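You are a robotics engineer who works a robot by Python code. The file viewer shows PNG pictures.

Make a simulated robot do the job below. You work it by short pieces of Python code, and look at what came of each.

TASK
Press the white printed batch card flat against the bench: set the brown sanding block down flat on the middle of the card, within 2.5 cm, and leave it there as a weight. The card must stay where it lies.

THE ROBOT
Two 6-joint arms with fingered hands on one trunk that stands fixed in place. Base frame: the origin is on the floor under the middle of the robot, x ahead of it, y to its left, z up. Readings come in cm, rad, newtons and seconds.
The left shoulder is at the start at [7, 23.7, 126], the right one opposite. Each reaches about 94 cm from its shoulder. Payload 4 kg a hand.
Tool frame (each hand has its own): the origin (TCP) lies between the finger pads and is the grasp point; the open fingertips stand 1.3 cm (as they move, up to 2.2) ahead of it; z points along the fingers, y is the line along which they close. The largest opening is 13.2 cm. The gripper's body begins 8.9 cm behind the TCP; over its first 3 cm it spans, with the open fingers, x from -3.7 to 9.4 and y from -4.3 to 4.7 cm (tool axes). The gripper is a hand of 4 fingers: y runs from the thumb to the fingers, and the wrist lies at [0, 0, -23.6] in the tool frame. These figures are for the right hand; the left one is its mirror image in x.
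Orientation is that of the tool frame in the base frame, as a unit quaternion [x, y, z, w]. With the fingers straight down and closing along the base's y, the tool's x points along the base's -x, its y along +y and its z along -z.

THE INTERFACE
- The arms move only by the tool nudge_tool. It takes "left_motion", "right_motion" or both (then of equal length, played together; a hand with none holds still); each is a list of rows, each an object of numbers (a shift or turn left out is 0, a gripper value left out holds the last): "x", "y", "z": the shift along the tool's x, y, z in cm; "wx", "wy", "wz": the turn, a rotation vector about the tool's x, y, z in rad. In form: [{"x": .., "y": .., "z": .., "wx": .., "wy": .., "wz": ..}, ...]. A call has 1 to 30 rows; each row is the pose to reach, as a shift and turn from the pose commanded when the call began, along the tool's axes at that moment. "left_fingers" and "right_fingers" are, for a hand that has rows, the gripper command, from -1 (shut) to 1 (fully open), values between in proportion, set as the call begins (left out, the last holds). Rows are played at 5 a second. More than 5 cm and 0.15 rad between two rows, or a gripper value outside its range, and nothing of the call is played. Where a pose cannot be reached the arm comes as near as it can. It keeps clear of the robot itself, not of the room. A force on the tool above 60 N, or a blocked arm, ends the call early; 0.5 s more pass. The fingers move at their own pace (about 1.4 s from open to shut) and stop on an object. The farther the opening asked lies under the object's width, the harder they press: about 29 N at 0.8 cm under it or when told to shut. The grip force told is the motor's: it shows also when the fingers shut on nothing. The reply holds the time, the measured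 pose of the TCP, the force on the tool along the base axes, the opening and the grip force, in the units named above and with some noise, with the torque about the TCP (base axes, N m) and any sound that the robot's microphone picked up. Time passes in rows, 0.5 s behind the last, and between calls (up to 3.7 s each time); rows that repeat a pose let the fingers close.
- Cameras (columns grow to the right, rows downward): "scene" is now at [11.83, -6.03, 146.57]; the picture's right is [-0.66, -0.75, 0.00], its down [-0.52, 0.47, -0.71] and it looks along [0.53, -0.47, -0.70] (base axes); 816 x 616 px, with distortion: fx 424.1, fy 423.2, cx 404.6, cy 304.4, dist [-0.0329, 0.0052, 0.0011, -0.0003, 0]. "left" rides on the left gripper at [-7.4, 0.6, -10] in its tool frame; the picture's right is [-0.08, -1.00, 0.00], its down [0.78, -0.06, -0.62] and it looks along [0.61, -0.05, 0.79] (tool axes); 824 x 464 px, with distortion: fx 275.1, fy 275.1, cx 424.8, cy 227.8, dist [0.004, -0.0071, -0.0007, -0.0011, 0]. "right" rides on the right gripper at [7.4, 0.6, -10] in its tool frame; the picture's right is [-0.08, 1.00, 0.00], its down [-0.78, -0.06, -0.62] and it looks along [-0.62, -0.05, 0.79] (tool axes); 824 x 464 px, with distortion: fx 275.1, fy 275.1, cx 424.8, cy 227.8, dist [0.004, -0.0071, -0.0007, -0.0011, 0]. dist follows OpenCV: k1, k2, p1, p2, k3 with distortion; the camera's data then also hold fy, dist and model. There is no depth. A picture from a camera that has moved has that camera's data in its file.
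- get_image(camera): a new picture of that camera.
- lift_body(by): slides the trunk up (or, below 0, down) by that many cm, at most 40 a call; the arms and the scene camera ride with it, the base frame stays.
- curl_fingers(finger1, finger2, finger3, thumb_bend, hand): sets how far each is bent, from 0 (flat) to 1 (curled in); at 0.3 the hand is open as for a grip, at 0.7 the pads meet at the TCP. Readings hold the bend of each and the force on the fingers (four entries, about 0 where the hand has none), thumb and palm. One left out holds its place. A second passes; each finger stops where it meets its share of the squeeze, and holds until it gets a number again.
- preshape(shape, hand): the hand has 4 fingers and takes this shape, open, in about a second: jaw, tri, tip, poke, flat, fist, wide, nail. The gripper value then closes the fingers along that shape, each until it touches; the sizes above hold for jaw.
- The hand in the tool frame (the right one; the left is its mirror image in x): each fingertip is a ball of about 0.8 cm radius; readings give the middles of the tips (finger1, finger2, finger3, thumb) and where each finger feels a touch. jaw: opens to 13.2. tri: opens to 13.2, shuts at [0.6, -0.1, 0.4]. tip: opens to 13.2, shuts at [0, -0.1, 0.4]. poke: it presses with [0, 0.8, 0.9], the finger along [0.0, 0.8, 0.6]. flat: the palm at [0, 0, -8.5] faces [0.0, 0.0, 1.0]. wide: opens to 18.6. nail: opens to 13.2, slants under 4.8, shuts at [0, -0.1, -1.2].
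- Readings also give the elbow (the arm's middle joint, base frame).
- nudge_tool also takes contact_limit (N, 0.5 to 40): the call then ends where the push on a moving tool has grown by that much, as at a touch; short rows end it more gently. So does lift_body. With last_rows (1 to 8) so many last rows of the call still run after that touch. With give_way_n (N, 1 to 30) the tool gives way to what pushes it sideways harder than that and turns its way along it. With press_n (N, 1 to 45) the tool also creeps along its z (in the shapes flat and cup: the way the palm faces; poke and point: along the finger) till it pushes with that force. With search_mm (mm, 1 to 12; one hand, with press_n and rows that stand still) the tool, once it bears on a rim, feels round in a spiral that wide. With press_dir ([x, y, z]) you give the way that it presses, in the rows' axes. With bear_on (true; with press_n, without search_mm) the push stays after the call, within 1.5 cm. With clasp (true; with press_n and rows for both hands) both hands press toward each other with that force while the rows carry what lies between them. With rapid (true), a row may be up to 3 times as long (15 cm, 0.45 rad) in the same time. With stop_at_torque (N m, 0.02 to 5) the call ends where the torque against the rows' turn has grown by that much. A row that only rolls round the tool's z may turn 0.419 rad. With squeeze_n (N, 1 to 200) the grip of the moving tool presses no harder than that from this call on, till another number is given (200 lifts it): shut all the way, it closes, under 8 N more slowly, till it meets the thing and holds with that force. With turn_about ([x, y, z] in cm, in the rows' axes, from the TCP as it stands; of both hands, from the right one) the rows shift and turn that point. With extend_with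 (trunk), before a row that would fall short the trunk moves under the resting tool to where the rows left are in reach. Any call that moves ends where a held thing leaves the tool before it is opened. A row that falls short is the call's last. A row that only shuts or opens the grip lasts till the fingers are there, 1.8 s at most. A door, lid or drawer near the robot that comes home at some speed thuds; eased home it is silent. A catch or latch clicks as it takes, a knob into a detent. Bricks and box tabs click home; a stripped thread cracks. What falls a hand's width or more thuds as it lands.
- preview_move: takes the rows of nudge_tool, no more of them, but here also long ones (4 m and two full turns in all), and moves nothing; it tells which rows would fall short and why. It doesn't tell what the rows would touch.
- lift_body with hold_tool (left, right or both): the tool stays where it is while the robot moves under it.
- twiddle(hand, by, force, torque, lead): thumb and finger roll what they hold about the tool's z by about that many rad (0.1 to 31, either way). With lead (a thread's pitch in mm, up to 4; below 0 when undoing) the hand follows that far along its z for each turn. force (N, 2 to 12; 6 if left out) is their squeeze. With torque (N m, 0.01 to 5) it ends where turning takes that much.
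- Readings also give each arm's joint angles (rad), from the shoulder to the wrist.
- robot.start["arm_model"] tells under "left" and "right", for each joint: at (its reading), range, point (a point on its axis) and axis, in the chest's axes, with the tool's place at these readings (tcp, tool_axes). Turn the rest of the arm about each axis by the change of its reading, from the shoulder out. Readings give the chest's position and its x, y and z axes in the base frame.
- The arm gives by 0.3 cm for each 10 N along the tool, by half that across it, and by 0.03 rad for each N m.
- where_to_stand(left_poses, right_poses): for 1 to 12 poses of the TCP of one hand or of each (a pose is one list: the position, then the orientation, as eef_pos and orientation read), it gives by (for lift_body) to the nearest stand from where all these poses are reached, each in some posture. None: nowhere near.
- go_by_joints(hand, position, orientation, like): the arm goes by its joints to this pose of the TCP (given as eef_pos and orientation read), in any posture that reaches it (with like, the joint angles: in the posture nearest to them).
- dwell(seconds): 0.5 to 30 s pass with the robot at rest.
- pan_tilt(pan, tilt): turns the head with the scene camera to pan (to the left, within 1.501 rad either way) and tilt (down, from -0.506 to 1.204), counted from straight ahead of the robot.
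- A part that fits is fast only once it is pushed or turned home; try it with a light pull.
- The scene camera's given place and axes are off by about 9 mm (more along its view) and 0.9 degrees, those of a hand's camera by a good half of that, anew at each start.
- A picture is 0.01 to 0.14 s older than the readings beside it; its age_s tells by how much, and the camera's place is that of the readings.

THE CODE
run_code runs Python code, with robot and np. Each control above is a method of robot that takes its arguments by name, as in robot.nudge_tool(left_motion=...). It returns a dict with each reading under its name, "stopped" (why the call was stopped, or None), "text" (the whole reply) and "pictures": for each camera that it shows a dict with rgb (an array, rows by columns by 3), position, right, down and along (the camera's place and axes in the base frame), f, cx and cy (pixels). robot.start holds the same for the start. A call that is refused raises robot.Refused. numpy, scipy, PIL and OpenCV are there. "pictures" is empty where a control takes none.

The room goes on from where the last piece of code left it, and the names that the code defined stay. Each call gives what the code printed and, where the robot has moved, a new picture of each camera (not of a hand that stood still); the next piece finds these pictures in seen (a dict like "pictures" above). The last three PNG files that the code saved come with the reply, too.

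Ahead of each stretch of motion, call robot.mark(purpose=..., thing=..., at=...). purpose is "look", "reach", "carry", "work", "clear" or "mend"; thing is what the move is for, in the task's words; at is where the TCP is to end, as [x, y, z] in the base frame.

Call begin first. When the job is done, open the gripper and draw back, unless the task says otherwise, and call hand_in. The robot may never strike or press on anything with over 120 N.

Request:
begin()

```text
The code runs in /workdir/runs/start0.
t: 0.0
left_eef_pos: [43.46, 36.88, 111.33]
left_orientation: [-0.001, 1.0, 0.0, 0.001]
left_contact_force: [-0.1, 0.2, 0.2]
left_wrist_torque: [0.02, -0.02, -0.02]
left_width: 13.17
left_grip_force: 0.1
left_shape: jaw
left_bend: [0.3, 0.3, 0.3, 0.3]
left_finger forces: [0.0, 0.0, 0.1, 0.0, 0.0, 0.0]
left_fingertips: [[-2.33, 7.46, 0.51], [-0.02, 7.4, 0.47], [2.3, 7.48, 0.47], [-0.05, -7.68, 0.36]]
left_joint angles: [-0.199, 2.449, 0.0, 2.114, -0.855, 0.977, -1.161]
left_elbow: [15.44, 46.69, 152.55]
right_eef_pos: [35.7, -43.59, 119.81]
right_orientation: [-0.001, 1.0, -0.001, -0.001]
right_contact_force: [0.5, -0.2, 1.4]
right_wrist_torque: [-0.01, 0.01, 0.0]
right_width: 13.2
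right_grip_force: 0.1
right_shape: jaw
right_bend: [0.3, 0.3, 0.3, 0.3]
right_finger forces: [0.1, 0.0, 0.0, 0.0, 0.1, 0.0]
right_fingertips: [[2.31, 7.38, 0.48], [0.06, 7.46, 0.53], [-2.27, 7.4, 0.46], [-0.01, -7.56, 0.4]]
right_joint angles: [0.539, 1.585, 0.0, 2.145, -1.246, 2.011, 2.215]
right_elbow: [9.47, -59.64, 127.93]
trunk travel left (down, up): [-74.3, 19.7]
chest position: [0.11, 0.01, 126.03]
chest axes: [[1.0, 0.0001, -0.0003], [-0.0001, 1.0, 0.0], [0.0003, 0.0, 1.0]]
head pan, tilt: [-0.726, 0.777]
at 0 s; pictures: scene, right, left
```

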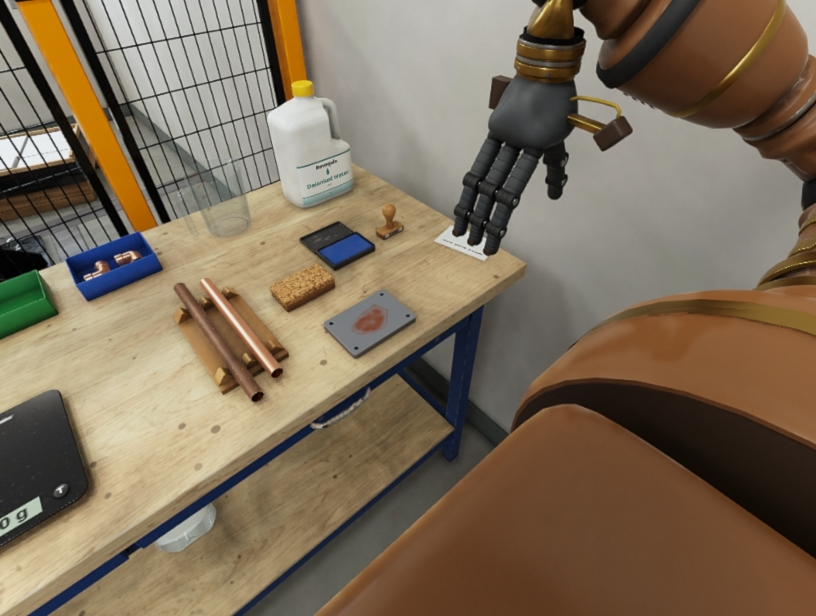

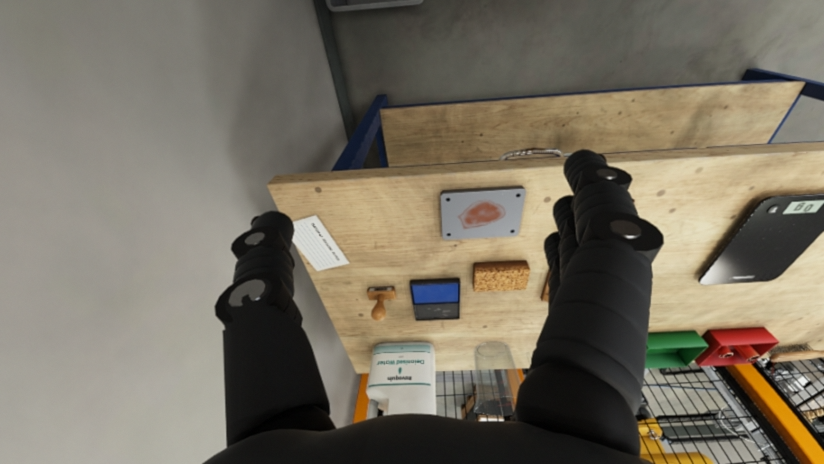

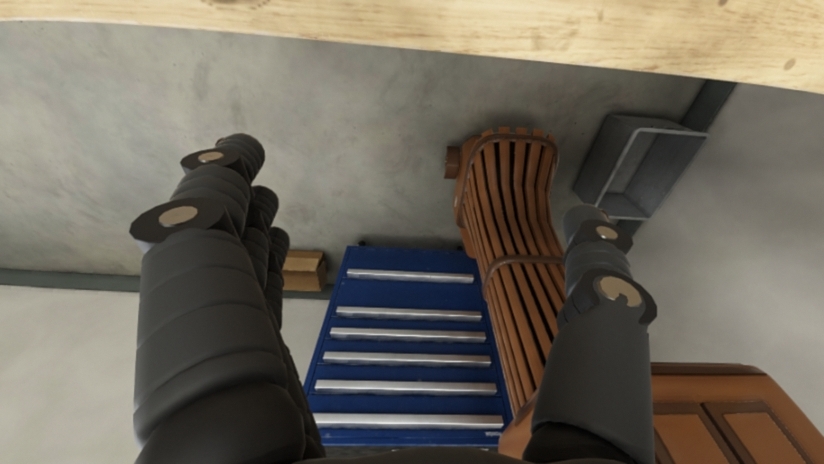

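```python
from PIL import Image
import cv2
P=robot.start['pictures']
for k,v in P.items():
    print(k,{a:b for a,b in v.items() if a!='rgb'})
print(robot.start.keys())
def crop(img,box,s,name):
    im=Image.fromarray(img).crop(box); im=im.resize((im.width*s,im.height*s),Image.LANCZOS); im.save(name)
crop(P['scene']['rgb'],(250,170,540,370),4,'a.png')
crop(P['right']['rgb'],(260,160,570,340),4,'b.png')
```

```text
scene {'position': array([ 11.83,  -6.03, 146.57]), 'right': array([-6.640e-01, -7.477e-01,  2.000e-04]), 'down': array([-0.5244,  0.4656, -0.7129]), 'along': array([ 0.5329, -0.4734, -0.7013]), 'f': 424.1, 'cx': 404.6, 'cy': 304.4, 'fy': 423.2, 'dist': array([-0.0329,  0.0052,  0.0011, -0.0003,  0.    ]), 'model': 'radial', 'age_s': 0.019}
right {'position': array([ 28.37, -43.09, 129.77]), 'right': array([ 0.0786,  0.9969, -0.0017]), 'down': array([ 0.7854, -0.0608,  0.616 ]), 'along': array([ 0.614 , -0.0497, -0.7878]), 'f': 275.1, 'cx': 424.8, 'cy': 227.8, 'fy': 275.1, 'dist': array([ 0.004 , -0.0071, -0.0007, -0.0011,  0.    ]), 'model': 'radial', 'age_s': 0.025}
left {'position': array([ 50.81,  37.61, 121.35]), 'right': array([ 0.0785, -0.9969, -0.    ]), 'down': array([-0.7838, -0.0617,  0.618 ]), 'along': array([-0.6161, -0.0485, -0.7861]), 'f': 275.1, 'cx': 424.8, 'cy': 227.8, 'fy': 275.1, 'dist': array([ 0.004 , -0.0071, -0.0007, -0.0011,  0.    ]), 'model': 'radial', 'age_s': 0.04}
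dict_keys(['stopped', 'text', 't', 'left_eef_pos', 'left_orientation', 'left_contact_force', 'left_wrist_torque', 'left_width', 'left_grip_force', 'left_shape', 'left_bend', 'left_finger forces', 'left_fingertips', 'left_joint angles', 'left_elbow', 'right_eef_pos', 'right_orientation', 'right_contact_force', 'right_wrist_torque', 'right_width', 'right_grip_force', 'right_shape', 'right_bend', 'right_finger forces', 'right_fingertips', 'right_joint angles', 'right_elbow', 'trunk travel left (down, up)', 'chest position', 'chest axes', 'head pan, tilt', 'pictures', 'arm_model'])
at 0 s; pictures: a.png, b.png
```

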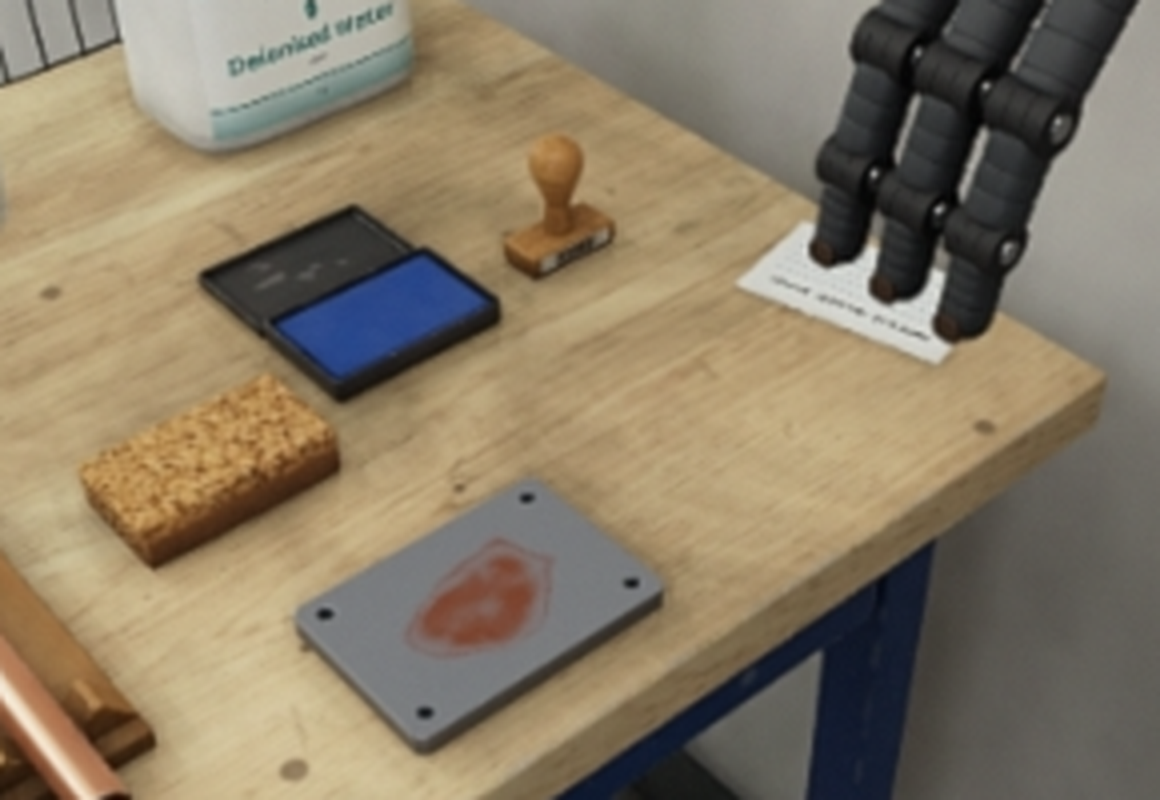

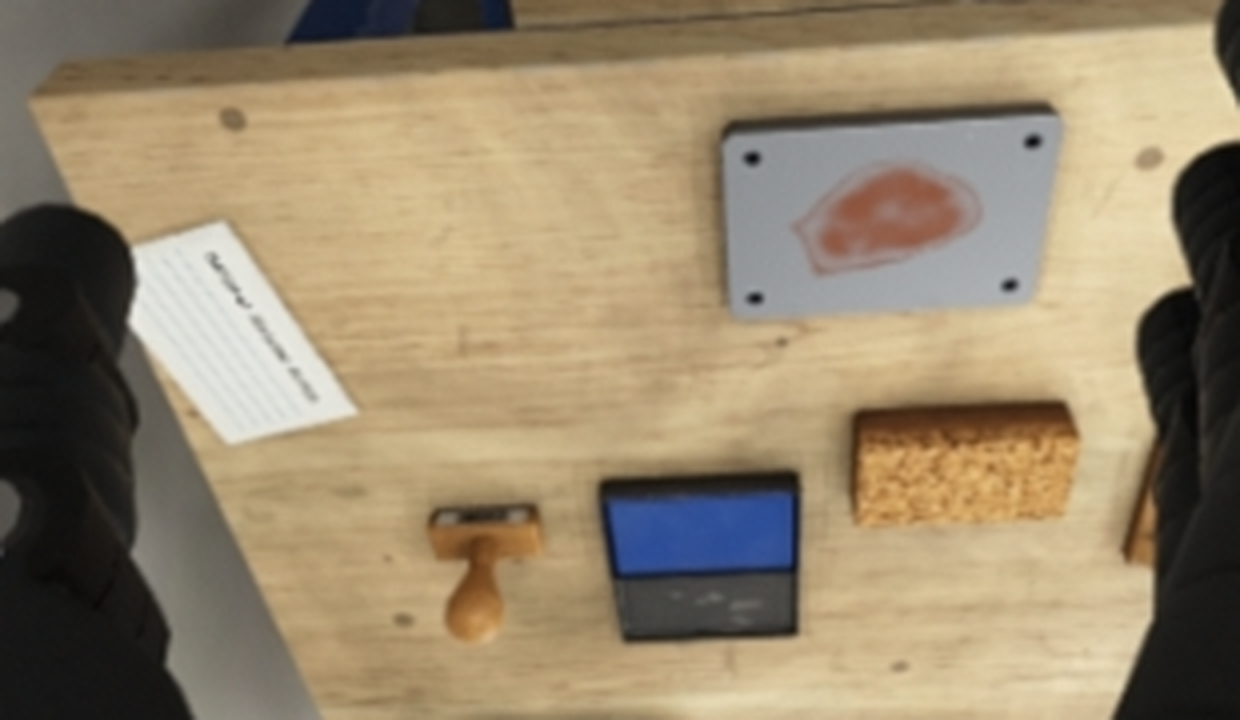

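```python
def ray(c,u,v):
    K=np.array([[c['f'],0,c['cx']],[0,c.get('fy',c['f']),c['cy']],[0,0,1]])
    p=cv2.undistortPoints(np.array([[[u,v]]],float),K,np.array(c['dist'],float))[0,0]
    d=p[0]*np.array(c['right'])+p[1]*np.array(c['down'])+np.array(c['along'])
    return np.array(c['position'],float),d/np.linalg.norm(d)
def tri(rs):
    A=np.zeros((3,3));b=np.zeros(3)
    for o,d in rs:
        M=np.eye(3)-np.outer(d,d);A+=M;b+=M@o
    p=np.linalg.solve(A,b)
    return p,[float(np.linalg.norm(np.cross(p-o,d))) for o,d in rs]
def onz(c,u,v,z):
    o,d=ray(c,u,v);return o+d*(z-o[2])/d[2]
def proj(c,p):
    q=np.array(p,float)-c['position'];q=np.array([q@c['right'],q@c['down'],q@c['along']])
    K=np.array([[c['f'],0,c['cx']],[0,c.get('fy',c['f']),c['cy']],[0,0,1]])
    return cv2.projectPoints(q[None],np.zeros(3),np.zeros(3),K,np.array(c['dist'],float))[0][0,0]
S=lambda u,v:(250+u/4-.5,170+v/4-.5)
R_=lambda u,v:(260+u/4-.5,160+v/4-.5)
pairs={'corner':((1105,375),(30,98)),'knot1':((984,427),(232,119)),'h1':((631,583),(752,158)),'h2':((425,712),(1033,141)),'h3':((527,497),(755,298)),'h4':((324,613),(1010,285)),
'knot2':((293,769),(1149,158)),'spot':((459,487),(782,342)),'knot3':((50,293),(899,666)),
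'c1':((738,284),(358,412)),'c2':((938,363),(222,221)),'c3':((806,222),(230,444)),
'b1':((268,374),(858,525)),'b2':((338,430),(858,437)),'b3':((148,530),(1078,432)),'b4':((80,470),(1066,517)),'bb2':((340,466),(856,412)),'bb3':((155,567),(1068,402))}
for k,(a,b) in pairs.items():
    p,e=tri([ray(P['scene'],*S(*a)),ray(P['right'],*R_(*b))]);print(k,p.round(1),np.round(e,2))
print(robot.start['arm_model']['right'])
```

```text
corner [ 46.3 -68.8  92.6] [0.72 0.72]
knot1 [ 48.1 -61.6  92.1] [0.67 0.67]
h1 [ 51.5 -41.4  92.1] [0.55 0.55]
h2 [ 51.9 -30.2  91.7] [0.51 0.51]
h3 [ 58.7 -41.5  92.3] [0.45 0.45]
h4 [ 59.3 -30.3  91.8] [0.44 0.44]
knot2 [ 54.  -24.8  90.3] [0.48 0.48]
spot [ 62.4 -40.2  91.1] [0.44 0.44]
knot3 [ 90.3 -33.2  90.8] [0.32 0.32]
c1 [ 63.5 -60.1  93. ] [0.46 0.46]
c2 [ 52.3 -63.1  92.8] [0.63 0.63]
c3 [ 64.4 -66.2  93.8] [0.44 0.44]
b1 [ 72.9 -36.7  93.6] [0.35 0.35]
b2 [ 67.  -36.9  93.4] [0.16 0.16]
b3 [ 67.3 -26.5  93.3] [0.32 0.32]
b4 [ 73.2 -26.3  93.4] [0.47 0.47]
bb2 [ 67.2 -36.7  91.3] [0.36 0.36]
bb3 [ 67.4 -26.4  91.2] [0.43 0.43]
{'at': [0.53896, 1.58528, 0.0, 2.14536, -1.24599, 2.00992, 2.21412], 'range': [[-1.15192, 2.96706], [-0.40143, 2.56563], [0.0, 0.0], [0.03491, 2.51327], [-2.86234, 2.86234], [-2.00713, 2.00713], [-3.00197, 3.00197]], 'point': [[6.97, -16.38, 0.03], [6.97, -23.67, 0.03], [6.89, -34.42, 0.16], [9.38, -59.51, 2.08], [18.74, -56.19, 7.62], [35.57, -43.57, 17.48], [35.56, -43.57, 11.98]], 'axis': [[0.0, -1.0, 0.0], [-0.8581, 0.0, -0.5135], [0.0, 0.0, 0.0], [-0.5134, 0.0145, 0.858], [0.7243, 0.5435, 0.4243], [-0.5999, 0.8001, -0.0007], [-0.0004, -0.0011, -1.0]], 'slides': [False, False, False, False, False, False, False], 'tcp': [35.56, -43.59, -6.16], 'tool_axes': [[-1.0, 0.0, 0.0004], [0.0, 1.0, -0.0011], [-0.0004, -0.0011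, -1.0]]}
at 0 s; pictures: none, as the robot has not moved
```

```python
def avg(cam,n=6):
    ims=[];c=None
    for i in range(n):
        r=robot.get_image(camera=cam);c=r['pictures'][cam];ims.append(c['rgb'].astype(float))
    c=dict(c);c['rgb']=np.clip(np.mean(ims,0),0,255).astype(np.uint8);return c
s0=avg('scene');r0=avg('right')
print(s0['position'],r0['position'])
crop(s0['rgb'],(420,205,540,285),10,'a.png')
crop(s0['rgb'],(260,250,350,320),12,'b.png')
crop(r0['rgb'],(260,170,380,290),9,'c.png')
for uv in [(331,58),(343,100),(349,135),(318,20),(328,70),(340,110)]:
    print(uv,onz(r0,*uv,0).round(1),onz(r0,*uv,10).round(1))
for uv in [(505,441),(480,420),(420,372)]:
    print(uv,onz(s0,*uv,0).round(1),onz(s0,*uv,10).round(1))
```

```text
[ 11.83  -6.03 146.57] [ 28.37 -43.09 129.77]
(331, 58) [ 39.9 -82.1   0. ] [ 39.  -79.1  10. ]
(343, 100) [ 55.8 -81.4   0. ] [ 53.7 -78.5  10. ]
(349, 135) [ 71.2 -82.7   0. ] [ 67.9 -79.6  10. ]
(318, 20) [ 27.5 -83.5   0. ] [ 27.5 -80.4  10. ]
(328, 70) [ 44.  -84.6   0. ] [ 42.8 -81.4  10. ]
(340, 110) [ 59.8 -83.9   0. ] [ 57.4 -80.7  10. ]
(505, 441) [ 44.1 -84.7   0. ] [ 41.9 -79.3  10. ]
(480, 420) [ 56.1 -84.4   0. ] [ 53.1 -79.   10. ]
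(420, 372) [ 88.2 -82.7   0. ] [ 83.  -77.4  10. ]
at 0 s; pictures: a.png, b.png, c.png
```

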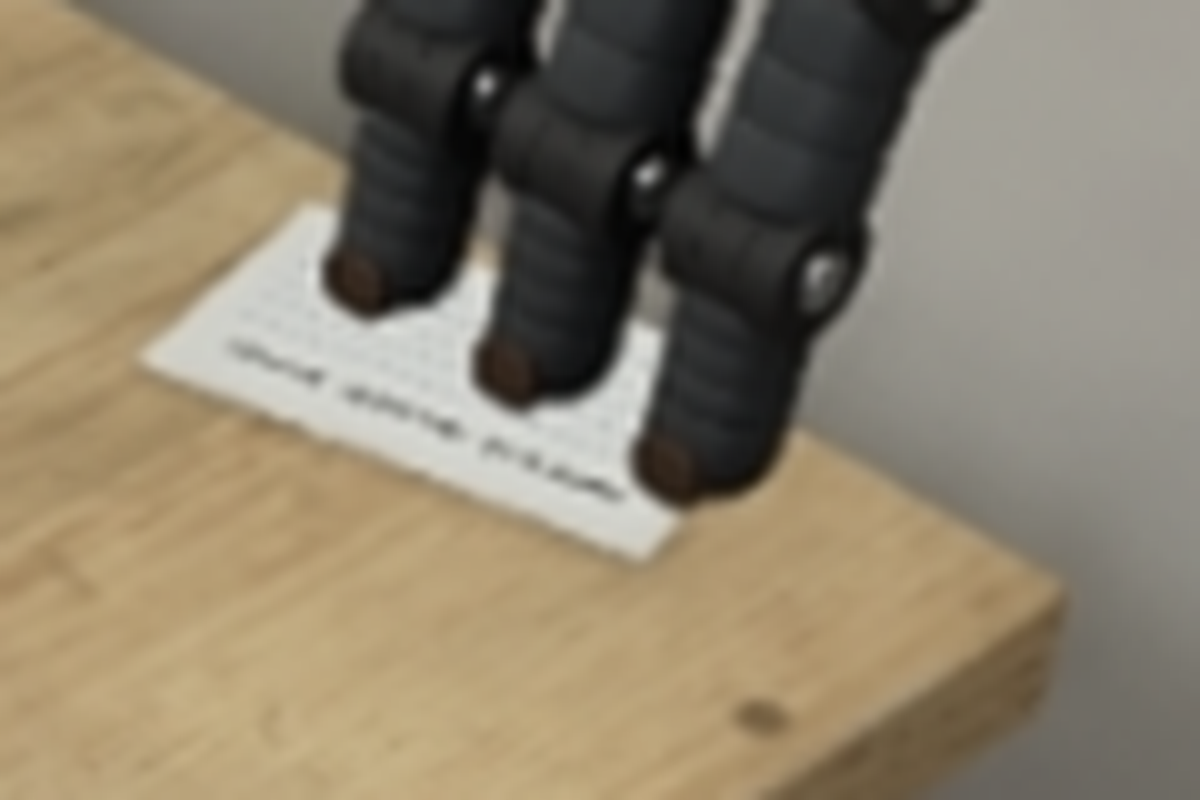

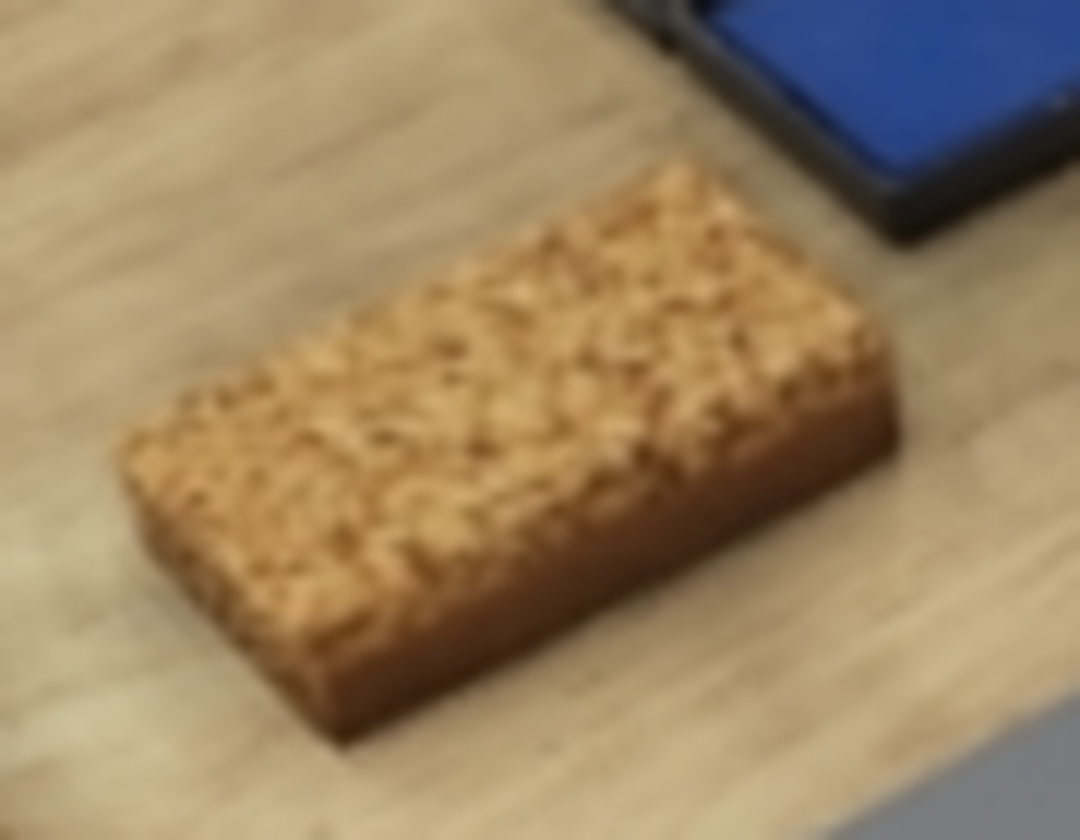

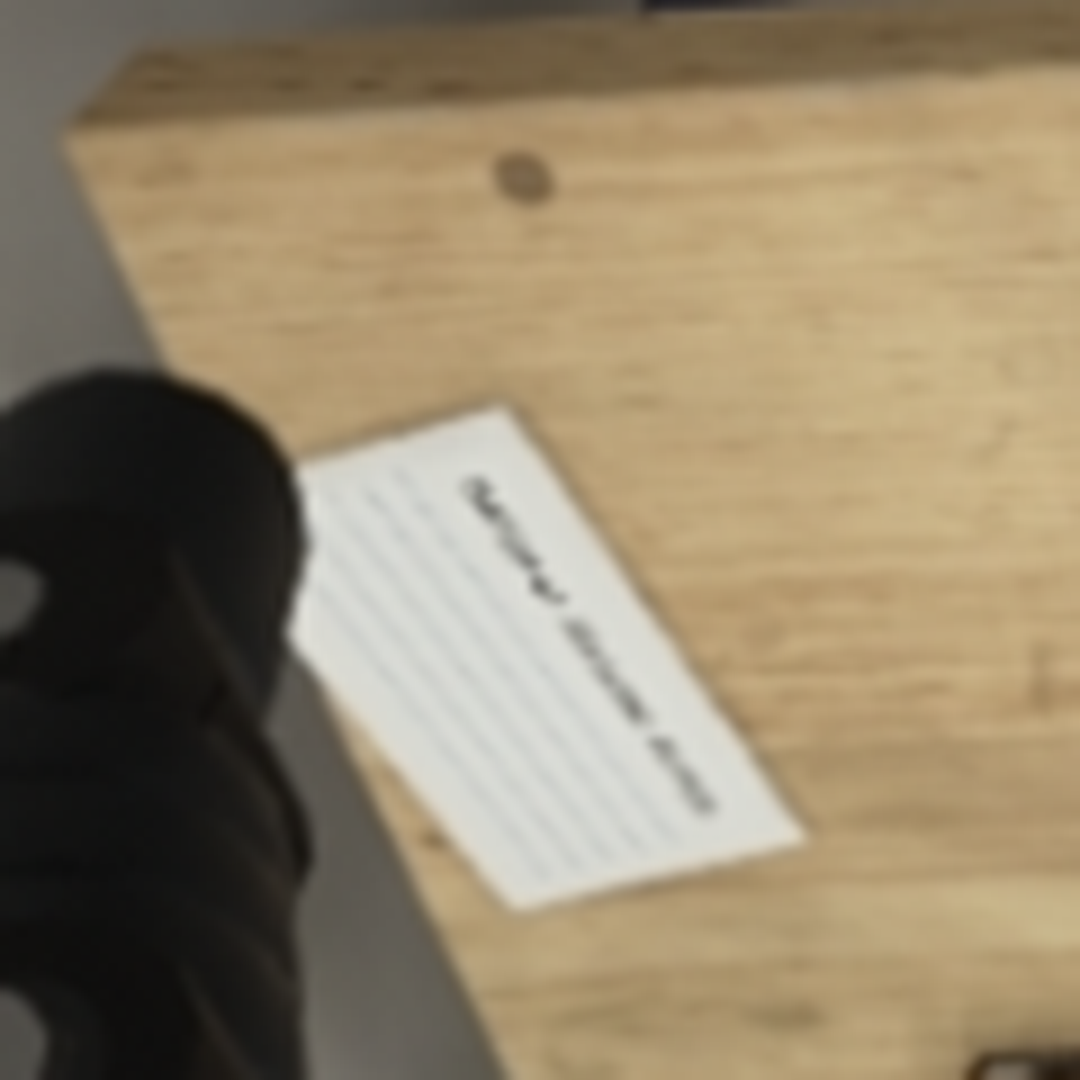

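```python
from scipy.spatial.transform import Rotation as Rot
from scipy.optimize import least_squares
def adj(c,x):
    B=np.array([c['right'],c['down'],c['along']]).T
    d=dict(c);B2=B@Rot.from_rotvec(x[3:]).as_matrix()
    d['position']=np.array(c['position'])+B@x[:3];d['right'],d['down'],d['along']=B2.T;return d
flat=['corner','knot1','knot2','spot','knot3','c1','c2','c3','bb2','bb3'];plate=['h1','h2','h3','h4']
obs={k:[(s0,'s',S(*pairs[k][0])),(r0,'r',R_(*pairs[k][1]))] for k in flat+plate}
def bundle(obs,flat,groups):
    names=list(obs);x0=[0]*12+[91]+[92]*len(groups)
    for k in names:x0+=list(tri([ray(c,*uv) for c,t,uv in obs[k]])[0])
    n0=13+len(groups)
    def res(x):
        r=list(x[:3]/[.5,.5,.8])+list(x[3:6]/.01)+list(x[6:9]/[.3,.3,.45])+list(x[9:12]/.006)
        for i,k in enumerate(names):
            p=x[n0+3*i:n0+3*i+3]
            for c,t,uv in obs[k]:
                r+=list((proj(adj(c,x[:6] if t=='s' else x[6:12]),p)-uv)/.6)
            if k in flat:r.append((p[2]-x[12])/.05)
            for j,g in enumerate(groups):
                if k in g:r.append((p[2]-x[13+j])/.05)
        return np.array(r)
    s=least_squares(res,np.array(x0,float),loss='soft_l1');x=s.x
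    cov=np.linalg.inv(s.jac.T@s.jac)
    print('cost',s.cost,'cams',x[:12].round(3),'z',x[12:n0].round(2),'+-',np.sqrt(cov[12,12]).round(2))
    pts={k:x[n0+3*i:n0+3*i+3] for i,k in enumerate(names)}
    return x,pts
x,pts=bundle(obs,flat,[plate])
for k,p in pts.items():print(k,p.round(1))
sa=adj(s0,x[:6]);ra=adj(r0,x[6:12])
for k in ['b1','b2','b3','b4']:
    print(k,tri([ray(sa,*S(*pairs[k][0])),ray(ra,*R_(*pairs[k][1]))]))
am=robot.start['arm_model']['right'];ch=np.array(robot.start['chest position'])
def fk(q):
    Rm=np.eye(3);t=np.zeros(3);ps=[]
    for i in range(7):
        p=np.array(am['point'][i]);a=np.array(am['axis'][i]);ps.append(Rm@p+t+ch)
        Ri=Rot.from_rotvec(a*(q[i]-am['at'][i])).as_matrix()
        t=Rm@(p-Ri@p)+t;Rm=Rm@Ri
    return Rm@np.array(am['tcp'])+t+ch,Rm@np.array(am['tool_axes']).T,ps
def Ryaw(deg):return Rot.from_euler('z',deg,degrees=True)*Rot.from_quat([0,1,0,0])
def ik(p,Rt,q0):
    idx=[0,1,3,4,5,6]
    def f(v):
        q=np.zeros(7);q[idx]=v;a,b,_=fk(q);return np.r_[a-p,30*(Rot.from_matrix(b)*Rt.inv()).as_rotvec()]
    s=least_squares(f,np.array(q0)[idx]);q=np.zeros(7);q[idx]=s.x;return q,s.cost
q=am['at']
for p,yaw in [((50,-38,115),45),((70,-31.6,106),90),((70,-31.6,93),90),((65,-48,106),50),((58,-65,102),15),((58,-65,93),15),((52,-58,112),15)]:
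    q,c=ik(np.array(p,float),Ryaw(yaw),q);print(p,q.round(2),round(c,3),'elbow',fk(q)[2][3].round(1))
```

```text
cost 5.245153347330394 cams [-0.279 -0.059  0.241  0.    -0.015  0.001 -0.048 -0.062 -0.135  0.
  0.     0.   ] z [89.45 90.52] +- 1.02
corner [ 48.5 -71.   89.5]
knot1 [ 50.1 -62.9  89.5]
knot2 [ 55.1 -24.2  89.4]
spot [ 64.4 -40.1  89.4]
knot3 [ 93.1 -32.6  89.4]
c1 [ 67.5 -62.   89.5]
c2 [ 55.2 -65.1  89.5]
c3 [ 69.3 -69.4  89.5]
bb2 [ 69.6 -36.4  89.5]
bb3 [ 69.6 -25.7  89.5]
h1 [ 53.  -41.3  90.5]
h2 [ 53.1 -29.7  90.5]
h3 [ 60.7 -41.4  90.5]
h4 [ 60.8 -29.7  90.5]
b1 (array([ 75.53607831, -36.39338058,  91.93366716]), [0.009623641094661139, 0.009623641094650736])
b2 (array([ 69.26291225, -36.55632046,  91.7988905 ]), [0.23049295654613325, 0.23049295654610985])
b3 (array([ 69.17483925, -25.86401447,  92.11302964]), [0.06405561979745442, 0.06405561979743198])
b4 (array([ 75.32827028, -25.5627915 ,  92.11994744]), [0.1211376934060802, 0.1211376934060903])
(50, -38, 115) [-0.32  2.63  0.    1.86 -0.58  1.01  0.95] 0.0 elbow [ 19.9 -41.3 154.7]
(70, -31.6, 106) [-0.99  3.    0.    1.06 -0.09  1.08 -0.08] 0.0 elbow [ 38.5 -28.8 142.9]
(70, -31.6, 93) [-1.22  3.    0.    1.02 -0.06  0.9  -0.09] 0.0 elbow [ 41.4 -28.7 135.4]
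(65, -48, 106) [-0.92  2.67  0.    1.1  -0.31  1.09  0.47] 0.0 elbow [ 34.5 -39.8 142.9]
(58, -65, 102) [-0.99  2.37  0.    0.91 -0.44  1.13  0.82] 0.0 elbow [ 30.2 -48.7 137.5]
(58, -65, 93) [-1.21  2.39  0.    0.86 -0.29  1.    0.75] 0.0 elbow [ 32.7 -48.1 132.5]
(52, -58, 112) [-0.45  2.26  0.    1.41 -0.84  1.23  1.18] 0.0 elbow [ 19.7 -51.4 145.2]
at 0 s; pictures: none, as the robot has not moved
```

```python
rng=np.array(am['range']);idx=[0,1,3,4,5,6]
def allik(p,Rt,n=40):
    out=[];rs=np.random.RandomState(0)
    for i in range(n):
        q0=rs.uniform(rng[:,0],rng[:,1]);q,c=ik(np.array(p,float),Rt,q0)
        q=(q+np.pi)%(2*np.pi)-np.pi
        if c<1e-4 and not any(np.abs(q-o).max()<.02 for o in out):out.append(q)
    return out
for p,yaw in [((72,-31,92),90),((62,-67,92),15)]:
    for q in allik(p,Ryaw(yaw)):
        ok=np.all((q>=rng[:,0]-1e-6)&(q<=rng[:,1]+1e-6))
        print(p,q.round(2),ok,fk(q)[2][3].round(1))
def pose(p,yaw):return list(map(float,p))+list(map(float,Ryaw(yaw).as_quat()))
for ps in ([pose((72,-31,92),90)],[pose((62,-67,92),15)],[pose((72,-31,92),90),pose((72,-31,104),90),pose((62,-67,92),15),pose((62,-67,102),15)]):
    print(robot.where_to_stand(right_poses=ps)['text'])
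cur_p=np.array(robot.start['right_eef_pos']);cur_R=Rot.from_quat(robot.start['right_orientation'])
def row(p0,R0,p,Rt):
    d=R0.inv().apply(np.array(p)-p0);w=(R0.inv()*Rt).as_rotvec()
    return dict(zip(['x','y','z','wx','wy','wz'],map(float,np.r_[d,w])))
print(robot.preview_move(right_motion=[row(cur_p,cur_R,p,Ryaw(y)) for p,y in [((55,-38,114),45),((72,-31,104),90),((72,-31,92),90),((72,-31,102),90),((62,-67,102),15),((62,-67,92),15)]])['text'])
```

```text
(72, -31, 92) [ 0.99  0.12  0.    0.87 -3.07  1.86 -0.08] False [ 38.5 -28.  109. ]
(72, -31, 92) [ 1.66  0.11  0.   -0.51  3.13  1.15 -0.11] False [ 42.3 -27.8 132.4]
(72, -31, 92) [-1.3   3.02  0.    0.87 -0.04  0.97 -0.1 ] False [ 42.2 -28.  132.4]
(72, -31, 92) [ 0.99  0.12  0.    0.87  0.07 -1.86  3.06] False [ 38.5 -28.  109. ]
(72, -31, 92) [-1.3   3.02  0.    0.87  3.1  -0.97  3.05] False [ 42.2 -28.  132.4]
(72, -31, 92) [-1.98  3.03  0.   -0.51 -3.1  -1.67  3.04] False [ 38.5 -27.8 109. ]
(72, -31, 92) [ 1.66  0.11  0.   -0.51 -0.01 -1.15  3.03] False [ 42.3 -27.8 132.4]
by: None
by: None
by: None
right hand would fall short: row 1, 2, 3, 4, 5, 6 (row 1: joint 2 at its end (1 is at the shoulder); short by 6.3 cm and 0.227 rad; the last pose is in reach with the trunk moved by -5.0 cm; with extend_with the robot looks for a place from which the rows are in reach)
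right fingertips at the last pose, as now bent (base frame): [[57.8, -60.5, 91.5], [60.0, -59.9, 91.5], [62.2, -59.3, 91.5], [63.8, -74.3, 91.6]]
at 0 s; pictures: scene
```

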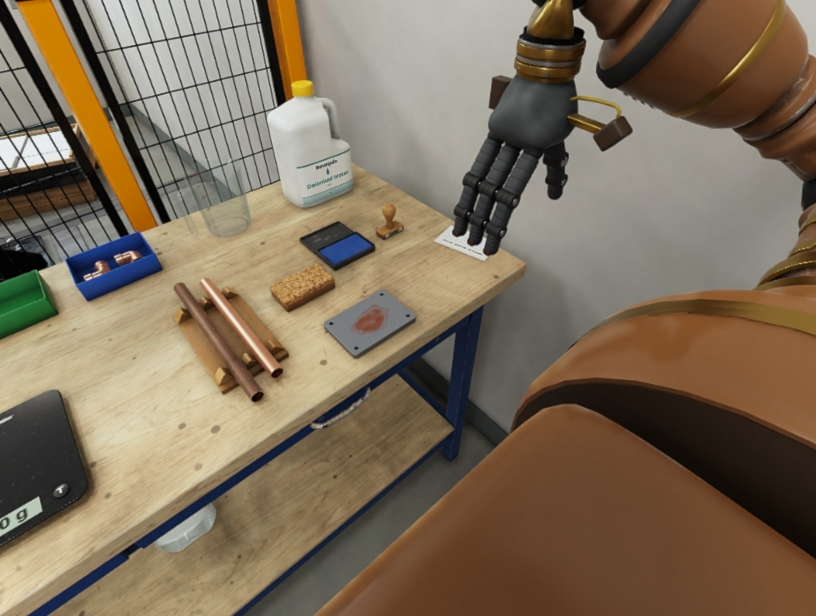

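```python
def Rt(yaw,al,be=0):
    # al>0: wrist displaced to tool +x side
    return Ryaw(yaw)*Rot.from_euler('y',-al,degrees=True)*Rot.from_euler('x',be,degrees=True)
print(Rt(90,20).apply([0,0,-23.6]))
qe=np.array([1.0,.3,0,.9,-2.6,1.8,0])
for dz in (0,-6,6):
  for al in (10,15,20,25):
    s=f'dz {dz} al {al}: '
    for p,yaw,q0 in [((72,-31,92),90,qe),((72,-31,102),90,qe),((62,-67,100),15,[1,.7,0,.7,-2.3,1.7,1]),((62,-67,92),15,[1,.7,0,.7,-2.3,1.7,1])]:
        q,c=ik(np.array(p,float)-[0,0,dz],Rt(yaw,al),q0)
        ok=np.all((q>=rng[:,0]-1e-6)&(q<=rng[:,1]+1e-6)) and c<1e-4
        s+=f"\n   {p} {q[idx].round(2)} {ok} el {(fk(q)[2][3]+[0,0,dz]).round(0)}"
    print(s)
```

```text
[-1.96509475e-15 -8.07167538e+00  2.21767459e+01]
dz 0 al 10: 
   (72, -31, 92) [ 1.    0.19  0.81 -2.86  1.84 -0.09] True el [ 38. -30. 110.]
   (72, -31, 102) [ 1.12  0.19  0.89 -2.86  2.03 -0.05] False el [ 40. -31. 114.]
   (62, -67, 100) [ 1.04  0.78  0.73 -2.63  1.76  0.76] True el [ 31. -49. 116.]
   (62, -67, 92) [ 0.95  0.75  0.64 -2.6   1.6   0.73] True el [ 30. -48. 113.]
dz 0 al 15: 
   (72, -31, 92) [ 1.02  0.22  0.77 -2.76  1.83 -0.1 ] True el [ 38. -31. 110.]
   (72, -31, 102) [ 1.13  0.22  0.85 -2.75  2.01 -0.04] False el [ 40. -32. 114.]
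   (62, -67, 100) [ 0.94  0.83  0.83 -2.47  1.72  0.8 ] True el [ 29. -50. 114.]
   (62, -67, 92) [ 0.84  0.79  0.75 -2.45  1.56  0.77] True el [ 28. -49. 112.]
dz 0 al 20: 
   (72, -31, 92) [ 1.03  0.24  0.71 -2.66  1.81 -0.11] True el [ 39. -32. 111.]
   (72, -31, 102) [ 1.13  0.25  0.81 -2.65  2.   -0.04] True el [ 40. -33. 114.]
   (62, -67, 100) [ 0.85  0.88  0.92 -2.33  1.66  0.84] True el [ 26. -51. 113.]
   (62, -67, 92) [ 0.75  0.84  0.84 -2.31  1.5   0.79] True el [ 26. -50. 111.]
dz 0 al 25: 
   (72, -31, 92) [ 1.05  0.27  0.65 -2.57  1.79 -0.14] True el [ 39. -33. 112.]
   (72, -31, 102) [ 1.14  0.28  0.77 -2.55  1.98 -0.04] True el [ 40. -34. 115.]
   (62, -67, 100) [ 0.75  0.93  0.98 -2.18  1.58  0.87] True el [ 24. -52. 113.]
   (62, -67, 92) [ 0.66  0.88  0.9  -2.17  1.43  0.81] True el [ 23. -51. 110.]
dz -6 al 10: 
   (72, -31, 92) [ 1.06  0.19  0.87 -2.86  1.96 -0.06] True el [ 39. -30. 106.]
   (72, -31, 102) [ 1.22  0.19  0.87 -2.86  2.11 -0.04] False el [ 41. -30. 111.]
   (62, -67, 100) [ 1.16  0.78  0.73 -2.69  1.86  0.75] True el [ 32. -49. 113.]
   (62, -67, 92) [ 1.01  0.77  0.72 -2.61  1.72  0.76] True el [ 30. -49. 109.]
dz -6 al 15: 
   (72, -31, 92) [ 1.07  0.22  0.84 -2.75  1.95 -0.06] True el [ 39. -32. 106.]
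   (72, -31, 102) [ 1.23  0.22  0.84 -2.76  2.1  -0.02] False el [ 41. -32. 111.]
   (62, -67, 100) [ 1.06  0.83  0.83 -2.53  1.83  0.8 ] True el [ 30. -50. 111.]
   (62, -67, 92) [ 0.91  0.82  0.82 -2.46  1.68  0.8 ] True el [ 28. -50. 108.]
dz -6 al 20: 
   (72, -31, 92) [ 1.08  0.25  0.79 -2.65  1.93 -0.06] True el [ 39. -33. 107.]
   (72, -31, 102) [ 1.23  0.25  0.81 -2.65  2.08 -0.01] False el [ 41. -33. 111.]
   (62, -67, 100) [ 0.97  0.88  0.92 -2.38  1.77  0.85] True el [ 28. -51. 110.]
   (62, -67, 92) [ 0.81  0.87  0.9  -2.32  1.62  0.83] True el [ 26. -51. 106.]
dz -6 al 25: 
   (72, -31, 92) [ 1.09  0.28  0.74 -2.56  1.91 -0.07] True el [ 39. -34. 107.]
   (72, -31, 102) [ 1.24  0.28  0.77 -2.55  2.06 -0.  ] False el [ 41. -34. 112.]
   (62, -67, 100) [ 0.87  0.94  1.   -2.23  1.69  0.89] True el [ 25. -53. 109.]
   (62, -67, 92) [ 0.72  0.92  0.97 -2.17  1.54  0.86] True el [ 24. -52. 106.]
dz 6 al 10: 
   (72, -31, 92) [ 0.98  0.18  0.69 -2.87  1.69 -0.12] False el [ 38. -30. 115.]
   (72, -31, 102) [ 1.04  0.19  0.86 -2.86  1.92 -0.07] True el [ 39. -30. 117.]
   (62, -67, 100) [ 0.96  0.76  0.67 -2.6   1.64  0.75] True el [ 30. -48. 120.]
   (62, -67, 92) [ 0.97  0.71  0.45 -2.62  1.43  0.67] True el [ 31. -47. 119.]
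dz 6 al 15: 
   (72, -31, 92) [ 1.    0.21  0.63 -2.77  1.68 -0.15] True el [ 38. -31. 116.]
   (72, -31, 102) [ 1.05  0.22  0.82 -2.75  1.91 -0.07] True el [ 39. -32. 117.]
   (62, -67, 100) [ 0.86  0.81  0.78 -2.45  1.6   0.78] True el [ 28. -50. 118.]
   (62, -67, 92) [ 0.84  0.75  0.61 -2.47  1.42  0.7 ] True el [ 29. -48. 117.]
dz 6 al 20: 
   (72, -31, 92) [ 1.03  0.23  0.55 -2.68  1.66 -0.18] True el [ 39. -32. 117.]
   (72, -31, 102) [ 1.06  0.25  0.77 -2.65  1.89 -0.08] True el [ 39. -33. 118.]
   (62, -67, 100) [ 0.77  0.85  0.86 -2.31  1.54  0.81] True el [ 26. -51. 117.]
   (62, -67, 92) [ 0.73  0.79  0.71 -2.32  1.38  0.72] True el [ 26. -49. 115.]
dz 6 al 25: 
   (72, -31, 92) [ 1.07  0.26  0.43 -2.6   1.62 -0.23] True el [ 39. -33. 118.]
   (72, -31, 102) [ 1.08  0.28  0.72 -2.56  1.87 -0.09] True el [ 39. -33. 118.]
   (62, -67, 100) [ 0.67  0.9   0.93 -2.17  1.46  0.83] True el [ 23. -52. 117.]
   (62, -67, 92) [ 0.65  0.83  0.78 -2.19  1.31  0.72] True el [ 24. -50. 115.]
at 0 s; pictures: none, as the robot has not moved
```

```python
q0=np.array(am['at'])
AL=16
qh,c=ik(np.array([71.,-31.3,100]),Rt(89,AL),qe);print(qh.round(2),c)
for s in np.linspace(0,1,11):
    q=q0+(qh-q0)*s;a,b,ps=fk(q);print(round(s,1),a.round(1),'z',b[:,2].round(2),'y',b[:,1].round(2),'el',ps[3].round(0))
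q=qh
for s in np.linspace(0,1,7):
    p=np.array([72,-31,99])*(1-s)+np.array([62,-67,99])*s
    q,c=ik(p,Rt(89-75*s,AL),q);print(p.round(1),q[idx].round(2),round(c,4))
# stamp
print('stamp top',tri([ray(sa,*S(556,150)),ray(ra,*R_(474,622))]))
print('stamp base',[onz(ra,*R_(*uv),90).round(1) for uv in [(432,510),(537,505)]])
print('pad',[onz(ra,*R_(*uv),91).round(1) for uv in [(602,488),(797,480)]])
print('rack',onz(ra,*R_(1128,562),91).round(1),onz(sa,*S(153,745),90).round(1))
```

```text
[ 1.06  0.24  0.    0.92 -2.7   2.01 -0.01] 3.5506190472711664e-27
0.0 [ 35.7 -43.6 119.9] z [-0. -0. -1.] y [ 0.  1. -0.] el [  9. -60. 128.]
0.1 [ 40.7 -45.7 119.9] z [ 0.12  0.07 -0.99] y [-0.12  0.99  0.05] el [ 12. -59. 124.]
0.2 [ 45.4 -47.6 119.4] z [ 0.21  0.12 -0.97] y [-0.24  0.97  0.07] el [ 15. -58. 121.]
0.3 [ 49.9 -49.2 118.2] z [ 0.27  0.17 -0.95] y [-0.35  0.93  0.06] el [ 18. -57. 118.]
0.4 [ 54.  -50.  116.3] z [ 0.31  0.2  -0.93] y [-0.46  0.89  0.04] el [ 22. -55. 115.]
0.5 [ 58.  -49.9 113.8] z [ 0.31  0.24 -0.92] y [-0.56  0.83  0.02] el [ 25. -52. 113.]
0.6 [ 61.7 -48.5 110.9] z [ 0.29  0.27 -0.92] y [-0.67  0.74 -0.  ] el [ 28. -49. 112.]
0.7 [ 65.  -45.9 107.8] z [ 0.25  0.29 -0.92] y [-0.78  0.62 -0.02] el [ 31. -45. 111.]
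0.8 [ 67.7 -42.  104.8] z [ 0.18  0.3  -0.94] y [-0.89  0.46 -0.02] el [ 34. -41. 110.]
0.9 [ 69.8 -37.  102.1] z [ 0.1   0.3  -0.95] y [-0.97  0.26 -0.02] el [ 37. -37. 111.]
1.0 [ 71.  -31.3 100. ] z [ 0.    0.28 -0.96] y [-1.    0.02  0.  ] el [ 39. -32. 112.]
[ 72. -31.  99.] [ 1.08  0.23  0.84 -2.73  1.96 -0.03] 0.0
[ 70.3 -37.   99. ] [ 1.01  0.35  0.96 -2.64  1.97  0.14] 0.0
[ 68.7 -43.   99. ] [ 0.95  0.47  1.03 -2.55  1.94  0.31] 0.0
[ 67. -49.  99.] [ 0.9   0.58  1.05 -2.48  1.89  0.47] 0.0
[ 65.3 -55.   99. ] [ 0.88  0.68  1.03 -2.44  1.83  0.61] 0.0
[ 63.7 -61.   99. ] [ 0.87  0.77  0.96 -2.42  1.76  0.73] 0.0
[ 62. -67.  99.] [ 0.9   0.83  0.85 -2.44  1.69  0.83] 0.0
stamp top (array([ 76.75574222, -56.73607083,  96.07112803]), [0.06598202260838527, 0.06598202260837385])
stamp base [array([ 74.8, -59.5,  90. ]), array([ 74.9, -53.7,  90. ])]
pad [array([ 72.6, -49.8,  91. ]), array([ 72.8, -39.5,  91. ])]
rack [ 81.2 -20.9  91. ] [ 59.7 -20.1  90. ]
at 0 s; pictures: none, as the robot has not moved
```

```python
ph=np.array([71.,-31.3,99.]);Rh=Rt(89,AL)
qh,c=ik(ph,Rh,qe)
q0c=q0.copy()
a0,b0,_=fk(q0)
N=20;rows=[];prev=(cur_p,cur_R)
for i in range(1,N+1):
    t=i/N;s=0.5*t+0.5*(3*t*t-2*t**3)
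    q=q0+(qh-q0)*s;q[5]-=0.08*np.sin(np.pi*s)
    a,b,_=fk(q);Rq=Rot.from_matrix(b)
    assert np.linalg.norm(a-prev[0])<4.9 and (prev[1].inv()*Rq).magnitude()<.148,(i,np.linalg.norm(a-prev[0]),(prev[1].inv()*Rq).magnitude())
    prev=(a,Rq);rows.append(row(cur_p,cur_R,a,Rq))
pv=robot.preview_move(right_motion=rows);print(pv['text'])
if 'fall short' not in pv['text'] or 'no row' in pv['text']:
    robot.mark(purpose='reach',thing='brown sanding block',at=list(map(float,ph)))
    r=robot.nudge_tool(right_motion=rows,right_fingers=0.55);print(r['text'])
    cmd_p,cmd_R=ph,Rh
```

```text
every row is in reach
right fingertips at the last pose, as now bent (base frame): [[63.5, -33.3, 98.0], [63.5, -31.1, 98.6], [63.6, -28.9, 99.2], [78.4, -31.4, 98.7]]
t: 4.5
left_eef_pos: [43.51, 36.9, 111.28]
left_orientation: [-0.001, 1.0, 0.0, 0.001]
left_contact_force: [0.4, 0.0, -0.2]
left_wrist_torque: [0.0, -0.01, -0.01]
left_width: 13.17
left_grip_force: 0.1
left_shape: jaw
left_bend: [0.3, 0.3, 0.3, 0.3]
left_finger forces: [0.1, 0.0, 0.0, 0.1, 0.0, 0.0]
left_fingertips: [[-2.33, 7.46, 0.51], [-0.02, 7.4, 0.47], [2.3, 7.48, 0.47], [-0.05, -7.68, 0.36]]
left_joint angles: [-0.202, 2.449, 0.0, 2.114, -0.857, 0.974, -1.161]
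left_elbow: [15.47, 46.56, 152.45]
right_eef_pos: [70.97, -31.33, 99.09]
right_orientation: [-0.694, 0.707, 0.096, 0.098]
right_contact_force: [-0.4, 0.6, 0.1]
right_wrist_torque: [-0.02, 0.02, -0.01]
right_width: 10.05
right_grip_force: 0.1
right_shape: jaw
right_bend: [0.39, 0.39, 0.39, 0.4]
right_finger forces: [0.0, 0.0, 0.1, 0.1, 0.0, 0.0]
right_fingertips: [[2.32, 5.92, 0.4], [-0.04, 5.81, 0.48], [-2.22, 5.88, 0.5], [0.02, -5.92, 0.33]]
right_joint angles: [1.045, 0.243, 0.0, 0.92, -2.709, 1.995, -0.017]
right_elbow: [38.58, -32.2, 111.28]
right joints allow a turn about the tool's z of: [2.967, -2.967]
trunk travel left (down, up): [-74.3, 19.7]
chest position: [0.05, 0.04, 126.08]
chest axes: [[1.0, 0.0001, -0.0004], [-0.0001, 1.0, -0.0002], [0.0004, 0.0002, 1.0]]
head pan, tilt: [-0.726, 0.777]
at 4 s; pictures: scene, right
```

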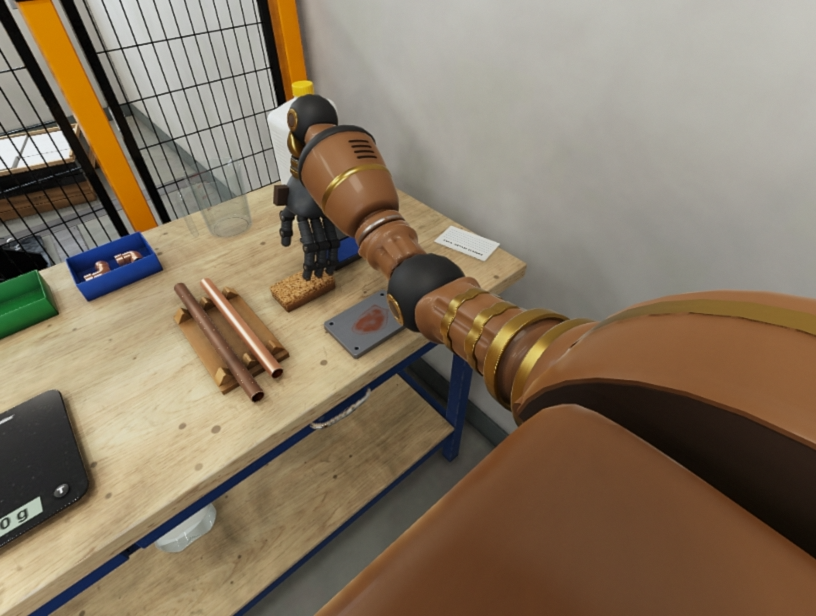

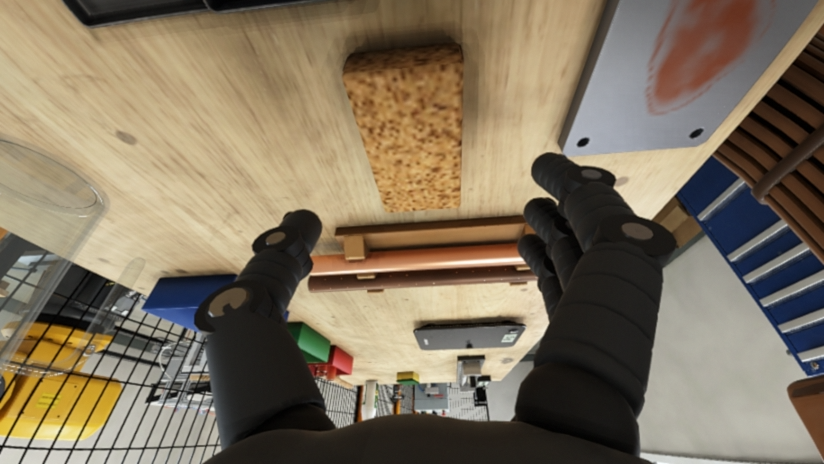

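```python
s1=avg('scene');r1=avg('right')
print(s1['position'],r1['position'])
crop(r1['rgb'],(310,25,510,235),5,'a.png')
crop(s1['rgb'],(420,205,540,285),10,'b.png')
def cen(c,u,v,rad=9):
    g=c['rgb'].astype(float).mean(2);u=int(round(u));v=int(round(v))
    w=g[v-rad:v+rad+1,u-rad:u+rad+1];bg=np.median(w);d=np.clip(bg-w-0.4*(bg-w.min()),0,None)
    yy,xx=np.mgrid[v-rad:v+rad+1,u-rad:u+rad+1];return (float((d*xx).sum()/d.sum()),float((d*yy).sum()/d.sum()))
for k,uv in {'h4':(582,142),'h2':(696,133),'knot3':(126,137),'knot2':(621,182)}.items():
    print(k,cen(r1,*uv,11),proj(adj(r1,x[6:12]),pts[k]))
crop(r1['rgb'],(540,110,740,210),5,'c.png')
```

```text
[ 11.85  -5.99 146.63] [ 70.41 -41.14 106.7 ]
h4 (582.6102385622984, 141.92867177118268) [580.5933037  122.64940834]
h2 (695.6916180112435, 133.0580611341082) [700.99096112 112.42845264]
knot3 (125.32182714767714, 137.15831819361537) [100.49822814 121.51854697]
knot2 (612.0002989628288, 183.6064345999647) [622.25552298 168.18053024]
at 4 s; pictures: a.png, b.png, c.png
```

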